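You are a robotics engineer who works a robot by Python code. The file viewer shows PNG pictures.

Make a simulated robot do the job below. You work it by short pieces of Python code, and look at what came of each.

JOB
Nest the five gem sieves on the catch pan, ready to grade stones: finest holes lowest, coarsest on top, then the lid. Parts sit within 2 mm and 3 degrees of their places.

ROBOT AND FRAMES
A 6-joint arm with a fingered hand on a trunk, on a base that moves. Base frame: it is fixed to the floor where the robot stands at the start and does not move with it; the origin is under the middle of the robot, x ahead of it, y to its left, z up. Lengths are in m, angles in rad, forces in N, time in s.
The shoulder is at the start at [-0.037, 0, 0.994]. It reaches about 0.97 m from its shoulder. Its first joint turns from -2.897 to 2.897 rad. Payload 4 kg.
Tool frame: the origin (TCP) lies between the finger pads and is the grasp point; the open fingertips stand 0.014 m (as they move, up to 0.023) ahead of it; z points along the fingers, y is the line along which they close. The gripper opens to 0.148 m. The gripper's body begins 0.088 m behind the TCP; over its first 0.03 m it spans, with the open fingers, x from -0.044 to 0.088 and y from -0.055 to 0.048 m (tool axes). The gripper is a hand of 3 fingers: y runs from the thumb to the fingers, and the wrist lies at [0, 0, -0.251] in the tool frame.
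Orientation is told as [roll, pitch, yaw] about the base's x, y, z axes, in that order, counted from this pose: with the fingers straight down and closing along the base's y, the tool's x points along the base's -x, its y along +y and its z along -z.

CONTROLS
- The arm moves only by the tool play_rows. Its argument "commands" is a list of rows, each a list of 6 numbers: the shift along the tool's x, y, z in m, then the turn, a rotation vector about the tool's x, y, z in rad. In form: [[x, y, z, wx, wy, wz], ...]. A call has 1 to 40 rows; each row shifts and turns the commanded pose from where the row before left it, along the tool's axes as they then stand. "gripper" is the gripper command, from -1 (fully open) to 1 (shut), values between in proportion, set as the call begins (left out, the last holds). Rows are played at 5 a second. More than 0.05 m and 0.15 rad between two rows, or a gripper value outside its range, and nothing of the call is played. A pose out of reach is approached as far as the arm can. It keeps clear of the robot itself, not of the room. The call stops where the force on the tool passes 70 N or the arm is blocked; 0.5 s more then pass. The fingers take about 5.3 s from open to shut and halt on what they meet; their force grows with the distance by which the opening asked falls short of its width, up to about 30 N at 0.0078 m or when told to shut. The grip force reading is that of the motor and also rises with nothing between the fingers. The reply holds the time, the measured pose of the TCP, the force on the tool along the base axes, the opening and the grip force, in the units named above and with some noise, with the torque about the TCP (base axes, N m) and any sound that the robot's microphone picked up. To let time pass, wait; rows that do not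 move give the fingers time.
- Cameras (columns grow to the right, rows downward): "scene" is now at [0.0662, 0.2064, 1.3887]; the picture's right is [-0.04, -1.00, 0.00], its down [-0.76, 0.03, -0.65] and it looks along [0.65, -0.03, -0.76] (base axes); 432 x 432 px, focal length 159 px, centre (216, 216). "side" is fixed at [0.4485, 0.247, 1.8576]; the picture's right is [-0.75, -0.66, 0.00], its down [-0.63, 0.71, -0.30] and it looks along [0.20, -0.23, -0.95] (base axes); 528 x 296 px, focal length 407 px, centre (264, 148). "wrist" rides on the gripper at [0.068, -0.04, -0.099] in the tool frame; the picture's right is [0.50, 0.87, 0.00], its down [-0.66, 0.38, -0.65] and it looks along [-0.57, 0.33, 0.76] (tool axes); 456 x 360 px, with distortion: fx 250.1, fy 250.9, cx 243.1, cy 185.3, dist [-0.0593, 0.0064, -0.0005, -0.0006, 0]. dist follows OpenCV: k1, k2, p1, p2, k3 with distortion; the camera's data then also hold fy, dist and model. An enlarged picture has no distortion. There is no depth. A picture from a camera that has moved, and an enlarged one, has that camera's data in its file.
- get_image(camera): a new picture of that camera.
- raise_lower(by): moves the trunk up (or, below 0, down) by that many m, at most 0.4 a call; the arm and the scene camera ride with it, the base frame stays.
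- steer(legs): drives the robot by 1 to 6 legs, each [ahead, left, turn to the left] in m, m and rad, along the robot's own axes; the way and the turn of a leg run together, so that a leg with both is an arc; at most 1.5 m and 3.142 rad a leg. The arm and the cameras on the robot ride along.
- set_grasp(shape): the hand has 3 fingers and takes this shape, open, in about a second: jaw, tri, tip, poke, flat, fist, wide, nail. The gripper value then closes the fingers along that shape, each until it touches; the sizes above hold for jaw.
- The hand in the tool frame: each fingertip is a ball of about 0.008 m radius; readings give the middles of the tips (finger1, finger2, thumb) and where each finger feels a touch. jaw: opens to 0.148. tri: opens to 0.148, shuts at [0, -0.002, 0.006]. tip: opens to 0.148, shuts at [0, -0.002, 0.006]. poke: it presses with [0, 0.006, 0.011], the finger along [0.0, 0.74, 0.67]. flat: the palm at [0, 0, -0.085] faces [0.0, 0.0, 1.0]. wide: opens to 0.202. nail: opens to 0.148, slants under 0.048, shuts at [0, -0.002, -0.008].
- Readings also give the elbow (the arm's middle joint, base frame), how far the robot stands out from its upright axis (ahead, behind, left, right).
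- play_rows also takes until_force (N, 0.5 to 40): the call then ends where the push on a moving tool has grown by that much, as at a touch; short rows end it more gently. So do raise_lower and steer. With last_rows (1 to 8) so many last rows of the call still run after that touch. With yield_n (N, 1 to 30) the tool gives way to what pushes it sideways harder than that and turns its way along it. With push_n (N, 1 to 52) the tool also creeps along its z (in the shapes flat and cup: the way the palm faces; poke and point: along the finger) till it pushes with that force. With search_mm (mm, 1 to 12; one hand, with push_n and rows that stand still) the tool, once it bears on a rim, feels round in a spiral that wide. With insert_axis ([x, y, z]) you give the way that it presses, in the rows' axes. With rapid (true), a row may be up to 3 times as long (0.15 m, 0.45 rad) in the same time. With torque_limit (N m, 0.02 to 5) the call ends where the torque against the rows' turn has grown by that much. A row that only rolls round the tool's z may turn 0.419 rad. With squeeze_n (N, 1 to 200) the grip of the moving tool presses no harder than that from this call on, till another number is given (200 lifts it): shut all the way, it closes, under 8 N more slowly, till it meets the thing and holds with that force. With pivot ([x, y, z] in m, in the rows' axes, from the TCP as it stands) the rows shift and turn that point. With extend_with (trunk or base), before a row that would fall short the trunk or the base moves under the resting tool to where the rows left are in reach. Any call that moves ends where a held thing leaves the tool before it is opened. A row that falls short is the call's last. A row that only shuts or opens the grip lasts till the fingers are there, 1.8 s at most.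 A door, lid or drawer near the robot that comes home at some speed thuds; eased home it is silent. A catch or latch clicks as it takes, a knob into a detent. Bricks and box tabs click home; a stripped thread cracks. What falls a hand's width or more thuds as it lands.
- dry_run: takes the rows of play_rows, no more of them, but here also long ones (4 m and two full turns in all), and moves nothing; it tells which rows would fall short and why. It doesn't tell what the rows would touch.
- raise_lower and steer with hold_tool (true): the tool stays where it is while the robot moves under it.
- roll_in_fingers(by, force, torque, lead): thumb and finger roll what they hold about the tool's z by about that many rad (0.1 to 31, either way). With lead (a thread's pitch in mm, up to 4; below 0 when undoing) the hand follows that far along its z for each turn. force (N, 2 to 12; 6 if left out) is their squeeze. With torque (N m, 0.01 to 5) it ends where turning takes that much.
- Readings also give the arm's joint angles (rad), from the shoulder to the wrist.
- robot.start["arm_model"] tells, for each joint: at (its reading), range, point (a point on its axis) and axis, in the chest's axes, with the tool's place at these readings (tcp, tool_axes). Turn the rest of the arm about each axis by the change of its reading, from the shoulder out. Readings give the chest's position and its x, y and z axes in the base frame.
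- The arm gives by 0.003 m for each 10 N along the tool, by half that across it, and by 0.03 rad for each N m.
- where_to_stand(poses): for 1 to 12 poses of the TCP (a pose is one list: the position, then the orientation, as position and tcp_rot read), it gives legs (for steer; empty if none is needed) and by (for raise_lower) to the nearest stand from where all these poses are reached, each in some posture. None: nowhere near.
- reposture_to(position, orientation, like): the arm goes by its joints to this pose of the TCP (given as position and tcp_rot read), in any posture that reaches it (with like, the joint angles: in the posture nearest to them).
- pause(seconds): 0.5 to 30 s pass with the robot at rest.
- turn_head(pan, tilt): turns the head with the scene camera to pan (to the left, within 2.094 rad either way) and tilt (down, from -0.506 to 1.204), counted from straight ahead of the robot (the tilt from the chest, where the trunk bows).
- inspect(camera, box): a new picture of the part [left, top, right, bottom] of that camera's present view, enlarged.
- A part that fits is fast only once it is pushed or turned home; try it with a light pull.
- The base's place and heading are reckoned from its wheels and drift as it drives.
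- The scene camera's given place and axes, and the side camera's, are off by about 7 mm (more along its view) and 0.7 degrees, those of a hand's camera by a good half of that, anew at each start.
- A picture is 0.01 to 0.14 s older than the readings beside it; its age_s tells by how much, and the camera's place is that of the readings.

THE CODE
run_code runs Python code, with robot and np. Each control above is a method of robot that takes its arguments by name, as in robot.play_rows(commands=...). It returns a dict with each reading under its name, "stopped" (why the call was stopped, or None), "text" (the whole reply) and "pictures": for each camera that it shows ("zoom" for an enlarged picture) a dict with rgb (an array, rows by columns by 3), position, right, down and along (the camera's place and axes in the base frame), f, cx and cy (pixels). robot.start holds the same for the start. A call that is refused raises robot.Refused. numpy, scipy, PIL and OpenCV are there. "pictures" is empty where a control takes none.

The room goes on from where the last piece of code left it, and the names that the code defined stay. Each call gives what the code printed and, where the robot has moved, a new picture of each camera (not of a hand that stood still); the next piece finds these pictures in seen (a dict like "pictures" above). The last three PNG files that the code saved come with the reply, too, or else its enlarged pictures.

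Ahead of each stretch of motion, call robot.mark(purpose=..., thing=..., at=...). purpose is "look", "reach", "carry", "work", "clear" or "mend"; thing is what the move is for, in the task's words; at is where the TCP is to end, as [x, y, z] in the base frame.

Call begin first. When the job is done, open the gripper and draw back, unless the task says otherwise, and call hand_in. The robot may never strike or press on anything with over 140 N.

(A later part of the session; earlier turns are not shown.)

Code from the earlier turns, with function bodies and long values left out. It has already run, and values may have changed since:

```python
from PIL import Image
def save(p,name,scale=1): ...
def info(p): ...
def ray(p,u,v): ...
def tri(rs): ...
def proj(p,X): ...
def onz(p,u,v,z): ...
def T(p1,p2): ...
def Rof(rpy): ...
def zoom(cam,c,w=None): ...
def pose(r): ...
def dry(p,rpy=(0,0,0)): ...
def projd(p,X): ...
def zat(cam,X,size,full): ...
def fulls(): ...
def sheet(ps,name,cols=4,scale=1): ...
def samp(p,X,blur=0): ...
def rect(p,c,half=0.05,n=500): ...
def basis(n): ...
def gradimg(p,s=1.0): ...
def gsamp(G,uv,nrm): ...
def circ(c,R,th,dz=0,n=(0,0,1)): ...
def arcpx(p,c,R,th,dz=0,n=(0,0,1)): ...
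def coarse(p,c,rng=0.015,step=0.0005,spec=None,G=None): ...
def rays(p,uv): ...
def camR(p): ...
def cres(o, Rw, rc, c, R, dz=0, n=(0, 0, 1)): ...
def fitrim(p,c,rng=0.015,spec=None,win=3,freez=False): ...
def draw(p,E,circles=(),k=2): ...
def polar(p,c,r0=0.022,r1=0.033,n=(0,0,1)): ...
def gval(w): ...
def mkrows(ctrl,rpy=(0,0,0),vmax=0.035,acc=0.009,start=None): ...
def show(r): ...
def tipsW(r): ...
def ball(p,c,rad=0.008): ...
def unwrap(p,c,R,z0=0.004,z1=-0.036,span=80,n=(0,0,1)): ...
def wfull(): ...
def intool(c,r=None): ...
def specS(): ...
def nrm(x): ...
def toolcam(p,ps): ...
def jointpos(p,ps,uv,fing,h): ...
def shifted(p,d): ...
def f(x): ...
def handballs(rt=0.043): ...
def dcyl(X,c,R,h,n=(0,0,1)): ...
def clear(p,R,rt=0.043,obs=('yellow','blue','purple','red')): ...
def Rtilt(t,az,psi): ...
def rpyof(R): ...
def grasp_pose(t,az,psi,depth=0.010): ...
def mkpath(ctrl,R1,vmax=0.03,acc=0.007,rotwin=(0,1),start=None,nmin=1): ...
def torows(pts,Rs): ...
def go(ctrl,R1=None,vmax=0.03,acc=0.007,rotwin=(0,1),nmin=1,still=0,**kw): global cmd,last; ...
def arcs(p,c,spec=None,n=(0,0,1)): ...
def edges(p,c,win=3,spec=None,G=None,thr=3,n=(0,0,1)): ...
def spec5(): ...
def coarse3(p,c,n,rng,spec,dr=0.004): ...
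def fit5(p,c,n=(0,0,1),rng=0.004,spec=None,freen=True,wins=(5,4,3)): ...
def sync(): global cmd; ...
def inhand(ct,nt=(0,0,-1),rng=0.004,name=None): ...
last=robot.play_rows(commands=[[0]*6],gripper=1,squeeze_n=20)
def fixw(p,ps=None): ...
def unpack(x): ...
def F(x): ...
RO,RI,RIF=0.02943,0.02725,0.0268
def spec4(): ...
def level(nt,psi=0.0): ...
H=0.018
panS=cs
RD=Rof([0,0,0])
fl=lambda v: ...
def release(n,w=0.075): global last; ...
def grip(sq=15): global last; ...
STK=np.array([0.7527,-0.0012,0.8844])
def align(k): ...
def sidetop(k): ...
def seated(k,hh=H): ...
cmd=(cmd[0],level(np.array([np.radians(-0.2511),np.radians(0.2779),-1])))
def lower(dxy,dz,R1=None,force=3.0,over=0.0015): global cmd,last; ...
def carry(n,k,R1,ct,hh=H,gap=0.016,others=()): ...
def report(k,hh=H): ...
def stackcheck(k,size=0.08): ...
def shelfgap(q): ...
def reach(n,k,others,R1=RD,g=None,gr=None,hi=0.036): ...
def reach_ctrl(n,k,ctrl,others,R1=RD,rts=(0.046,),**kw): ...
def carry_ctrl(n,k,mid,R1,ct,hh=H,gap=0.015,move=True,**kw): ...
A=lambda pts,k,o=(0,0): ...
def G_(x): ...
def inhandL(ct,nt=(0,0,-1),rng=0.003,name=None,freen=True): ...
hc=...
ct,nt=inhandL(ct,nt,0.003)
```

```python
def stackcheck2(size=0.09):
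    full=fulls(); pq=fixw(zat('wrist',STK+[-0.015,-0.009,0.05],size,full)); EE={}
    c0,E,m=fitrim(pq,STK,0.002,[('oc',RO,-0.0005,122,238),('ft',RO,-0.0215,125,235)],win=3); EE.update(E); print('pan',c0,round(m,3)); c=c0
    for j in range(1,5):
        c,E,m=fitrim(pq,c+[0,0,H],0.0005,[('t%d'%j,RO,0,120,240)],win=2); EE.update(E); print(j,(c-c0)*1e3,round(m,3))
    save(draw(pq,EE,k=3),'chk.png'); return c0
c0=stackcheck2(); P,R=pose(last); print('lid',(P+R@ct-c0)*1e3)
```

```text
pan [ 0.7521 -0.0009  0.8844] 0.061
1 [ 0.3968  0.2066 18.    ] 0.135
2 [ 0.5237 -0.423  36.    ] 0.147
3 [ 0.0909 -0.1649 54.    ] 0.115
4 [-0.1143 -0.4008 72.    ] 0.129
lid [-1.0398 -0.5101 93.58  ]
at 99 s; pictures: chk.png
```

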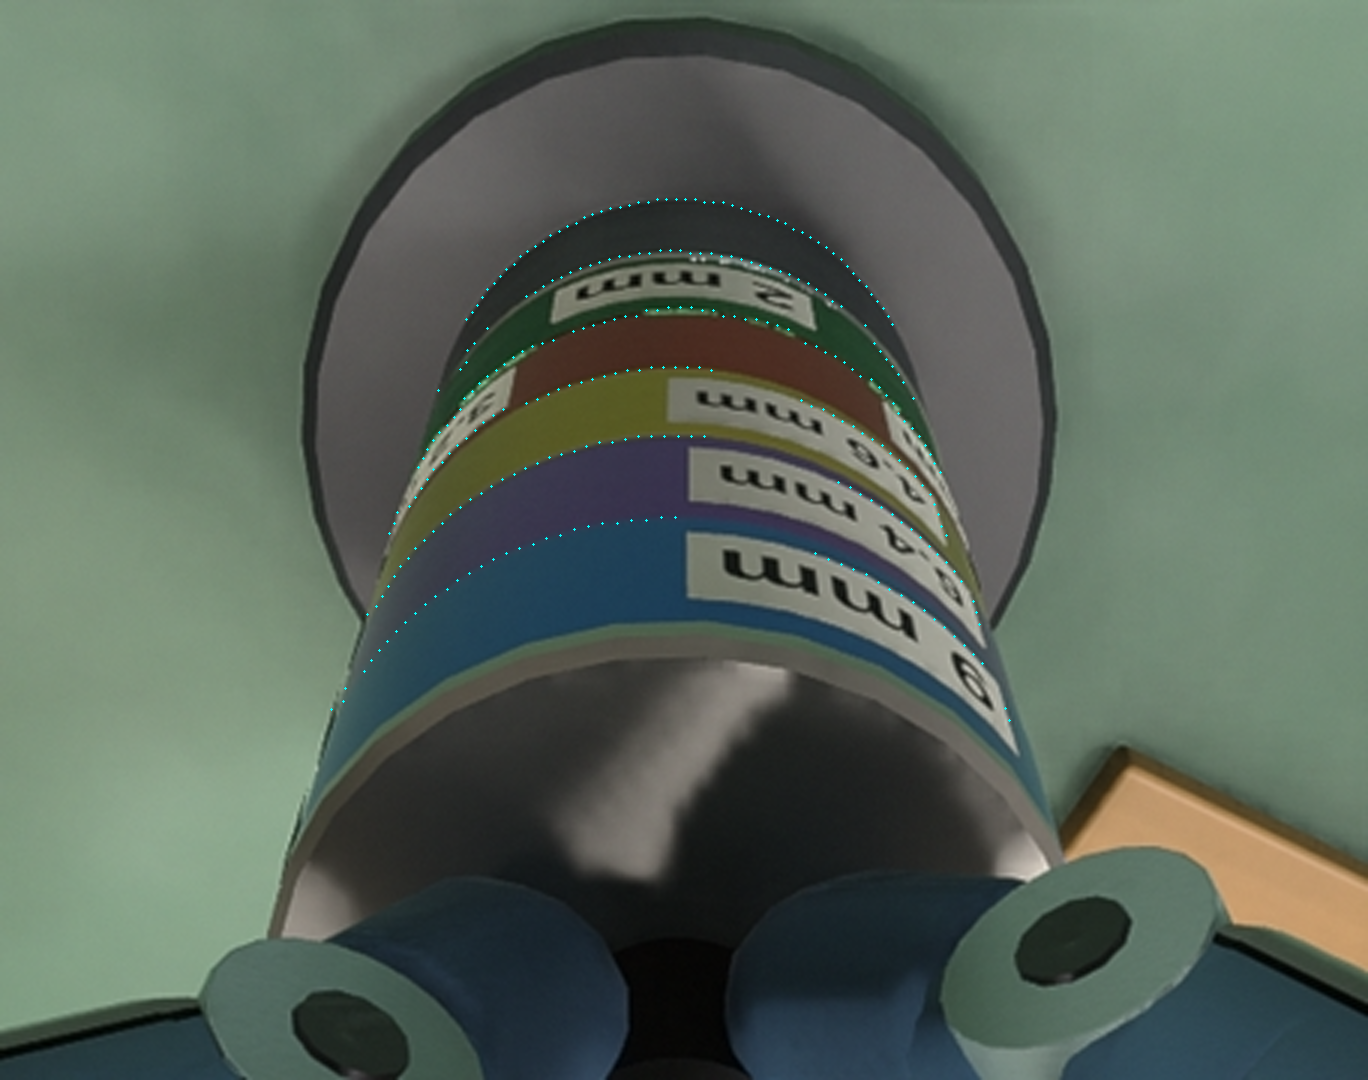

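```python
full=fulls(); pd=zat('side',panS+[0,0,0.04],0.1,full)
ch,Eh,m=fitrim(pd,panS+[-0.0005,-0.001,0.093],0.001,[('tn',0.0283,0,70,205),('ln',0.0293,-0.003,110,205)],win=1.5); print((ch-panS)*1e3,m)
d_=draw(pd,Eh,[(panS+[0,0,0.092],0.0293),(panS-[0,0,0.0005],RO)],k=4)['rgb']; Image.fromarray(d_[:,450:1700]).save('s.png')
```

```text
[ 0.4724 -0.5968 93.    ] 0.3505849073818334
at 99 s; pictures: s.png
```

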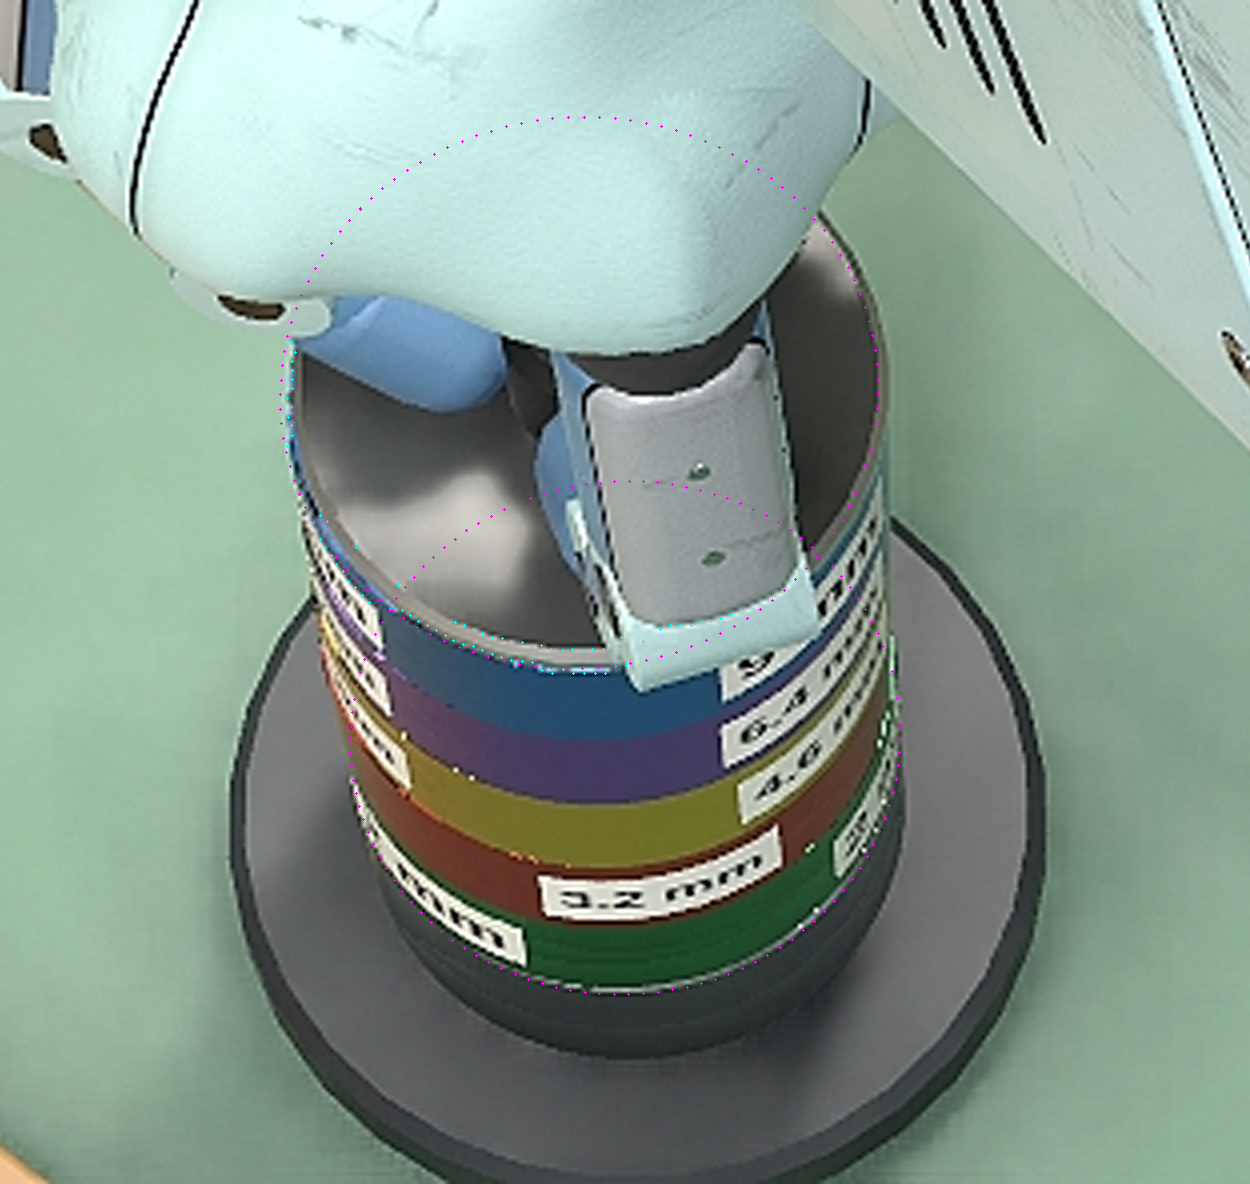

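```python
release('lid',0.034)
assert last['width']>0.028
p=cmd[0]; e=np.array([0.56,-0.10,1.07]); ctrl=[p+[0,0,0.010],p+[0,0,0.034],e]
pts,Rs=mkpath(ctrl,RD,0.004,0.006); print(min(shelfgap(q) for q in pts))
assert min(shelfgap(q) for q in pts)>0.02
robot.mark(purpose='clear',thing='finished sieve stack',at=fl(e))
go(ctrl,RD,0.024,0.004,gripper=-1)
full=fulls()
pd=zat('side',panS+[0,0,0.05],0.115,full)
ch,Eh,m=fitrim(pd,panS+[-0.0003,-0.001,0.093],0.001,[('tf',0.0293,-0.001,-100,100),('tn',0.0283,0,0,358)],win=1.5); print('lid off axis (side)',(ch-panS)*1e3,m)
save(pd,'f1.png',2.5); save(zat('scene',STK+[0,0,0.04],0.1,full),'f2.png',2.5)
pf=fixw(zat('wrist',STK+[0,0,0.04],0.17,full)); save(pf,'f3.png',3)
```

```text
time_s: 100.6 | position: [0.7517, -0.0015, 0.9914] | tcp_rot: [-0.001, 0.003, -0.006] | force: [-0.2, 0.0, 2.5] | mean force: [0.12, 0.23, 1.04] | wrist_torque: [0.0, -0.01, 0.0] | width: 0.0352 | gripper_force: 0.0 | fingertips: [[0.0224, 0.0139, 0.0064], [-0.0254, 0.0156, 0.0063], [0.0005, -0.0248, 0.0068]] | touch: [[0.0206, 0.0128, 0.0153], [-0.025, 0.0131, 0.0149], [-0.0007, -0.027, 0.0154]] | joint angles: [0.255, 0.539, 0.0, 1.459, 0.037, 1.016, -1.841] | elbow: [0.4494, 0.0812, 1.3936] | joints allow a turn about the tool's z of: [4.712, -1.047] | chest position: [0.1649, 0.1421, 1.1264] | stops so far: 1
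0.03330644303325796
time_s: 104.4 | position: [0.5595, -0.1001, 1.0698] | tcp_rot: [-0.003, 0.001, -0.006] | force: [0.2, 0.0, -1.1] | wrist_torque: [-0.03, 0.01, -0.01] | width: 0.1475 | gripper_force: 0.1 | fingertips: [[0.0707, 0.0407, 0.0057], [-0.0714, 0.0405, 0.0057], [-0.0005, -0.0817, 0.0056]] | joint angles: [0.616, 0.133, 0.0, 1.904, 0.089, 0.997, -2.231] | elbow: [0.3141, 0.089, 1.4779] | joints allow a turn about the tool's z of: [5.236, -0.698] | chest position: [0.1651, 0.142, 1.1264] | stops so far: 1
   meas-cmd [-0.5 -0.1 -0.2] [-0.003  0.001 -0.006]
lid off axis (side) [-0.6276 -0.8151 93.    ] 0.11988706374470146
at 104 s; pictures: scene, wrist, side, f1.png, f2.png, f3.png
```

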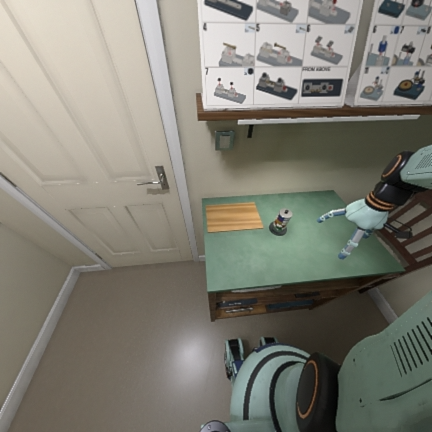

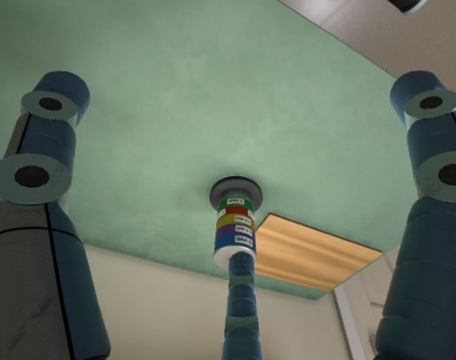

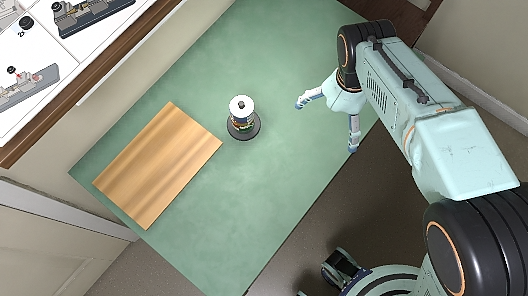

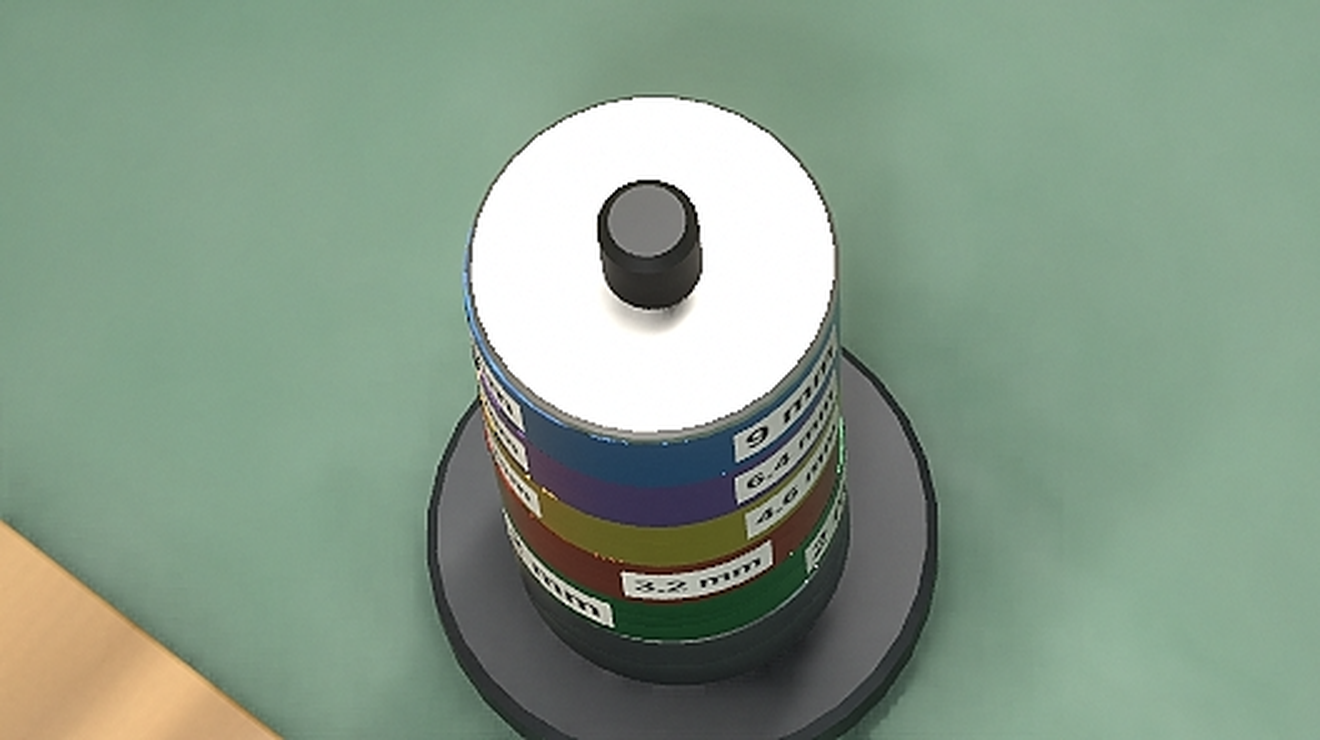

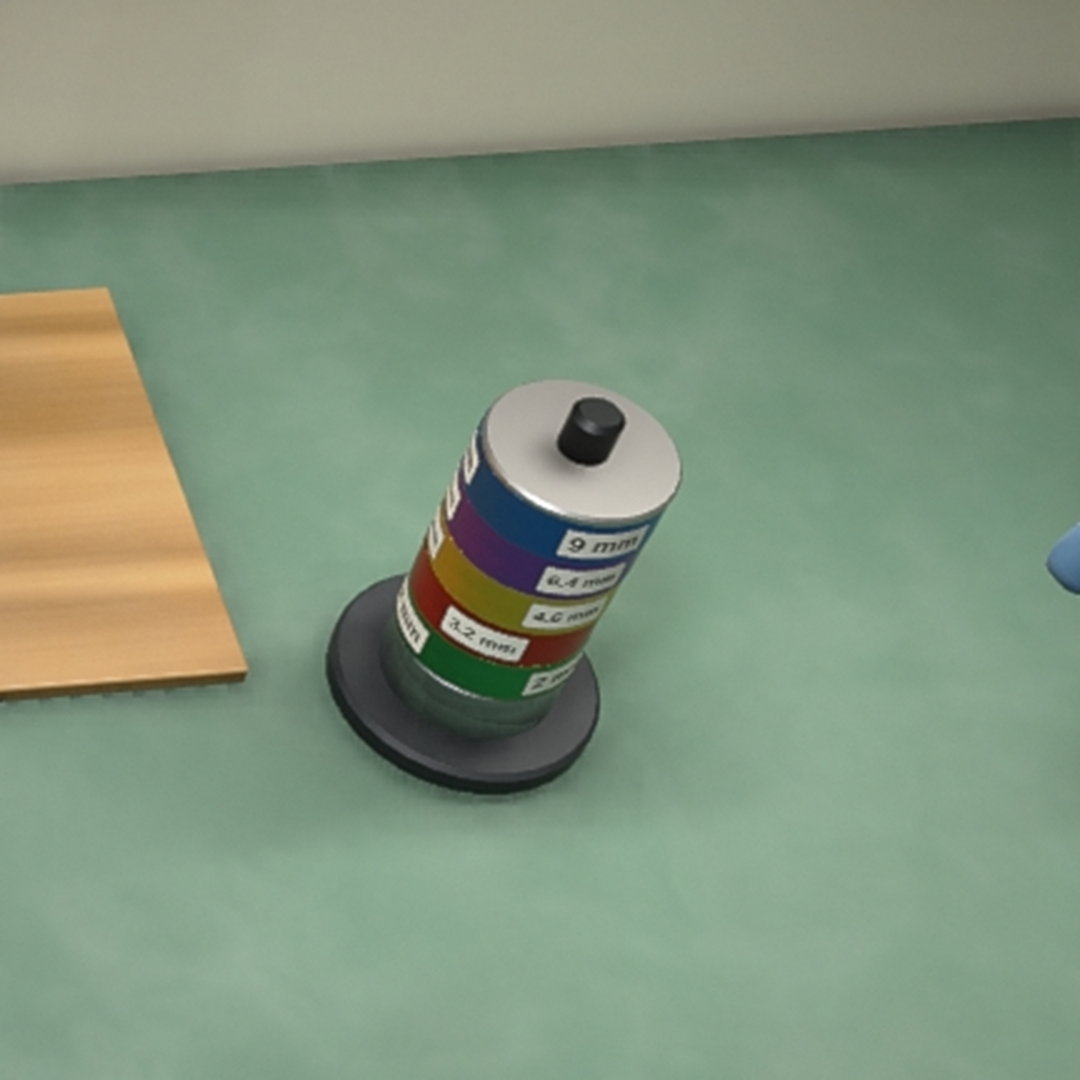

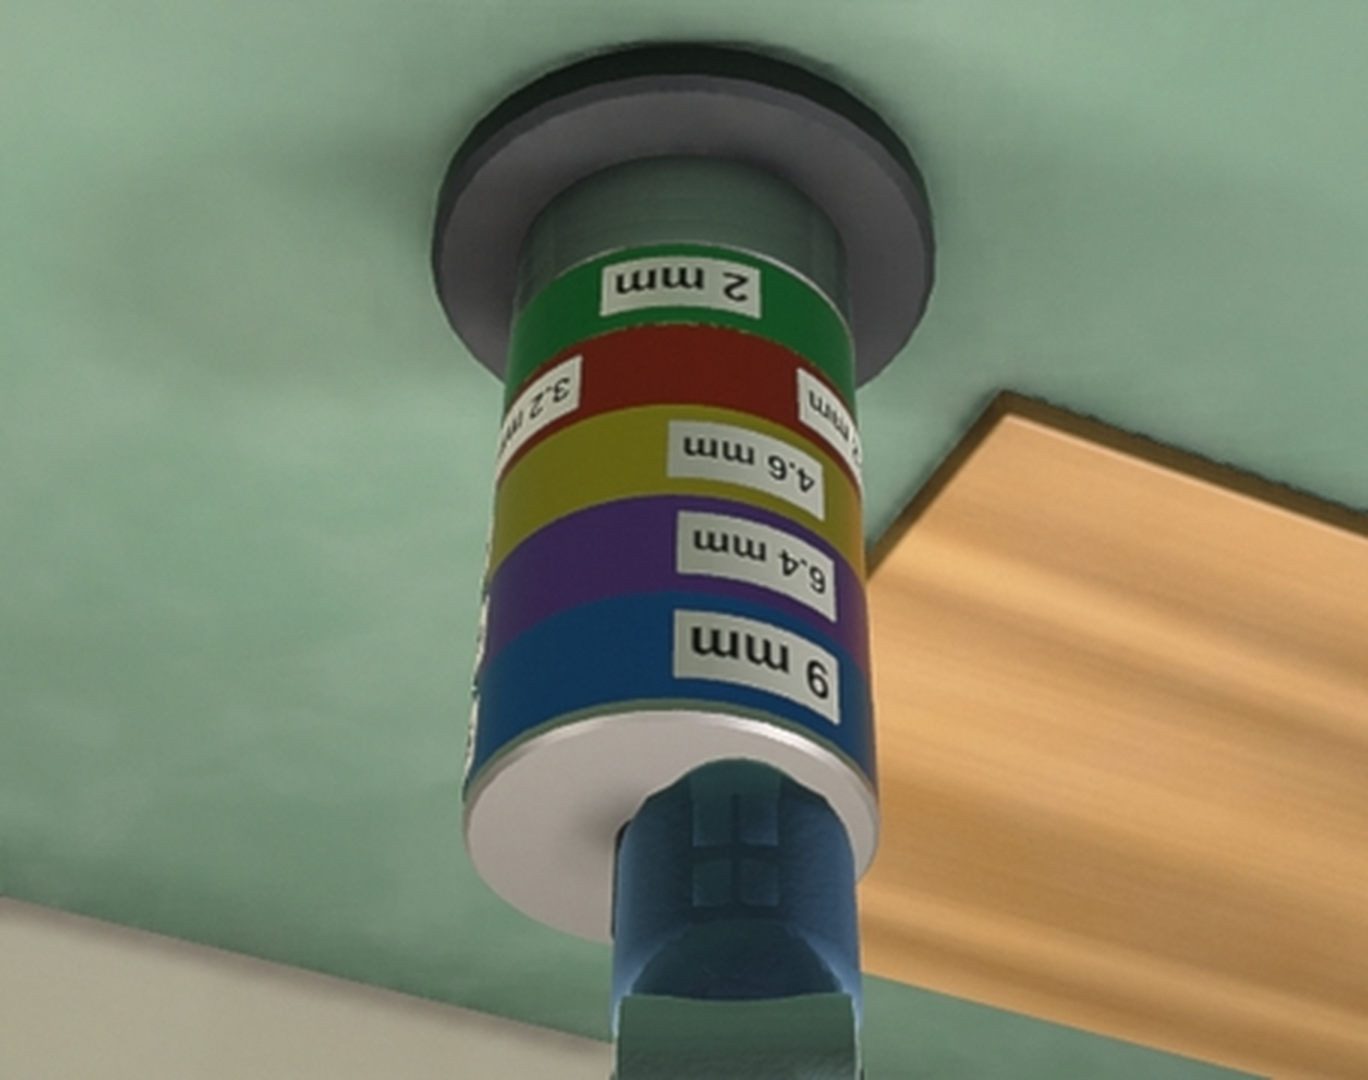

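Request:
hand_in()

```text
Handed in.
```

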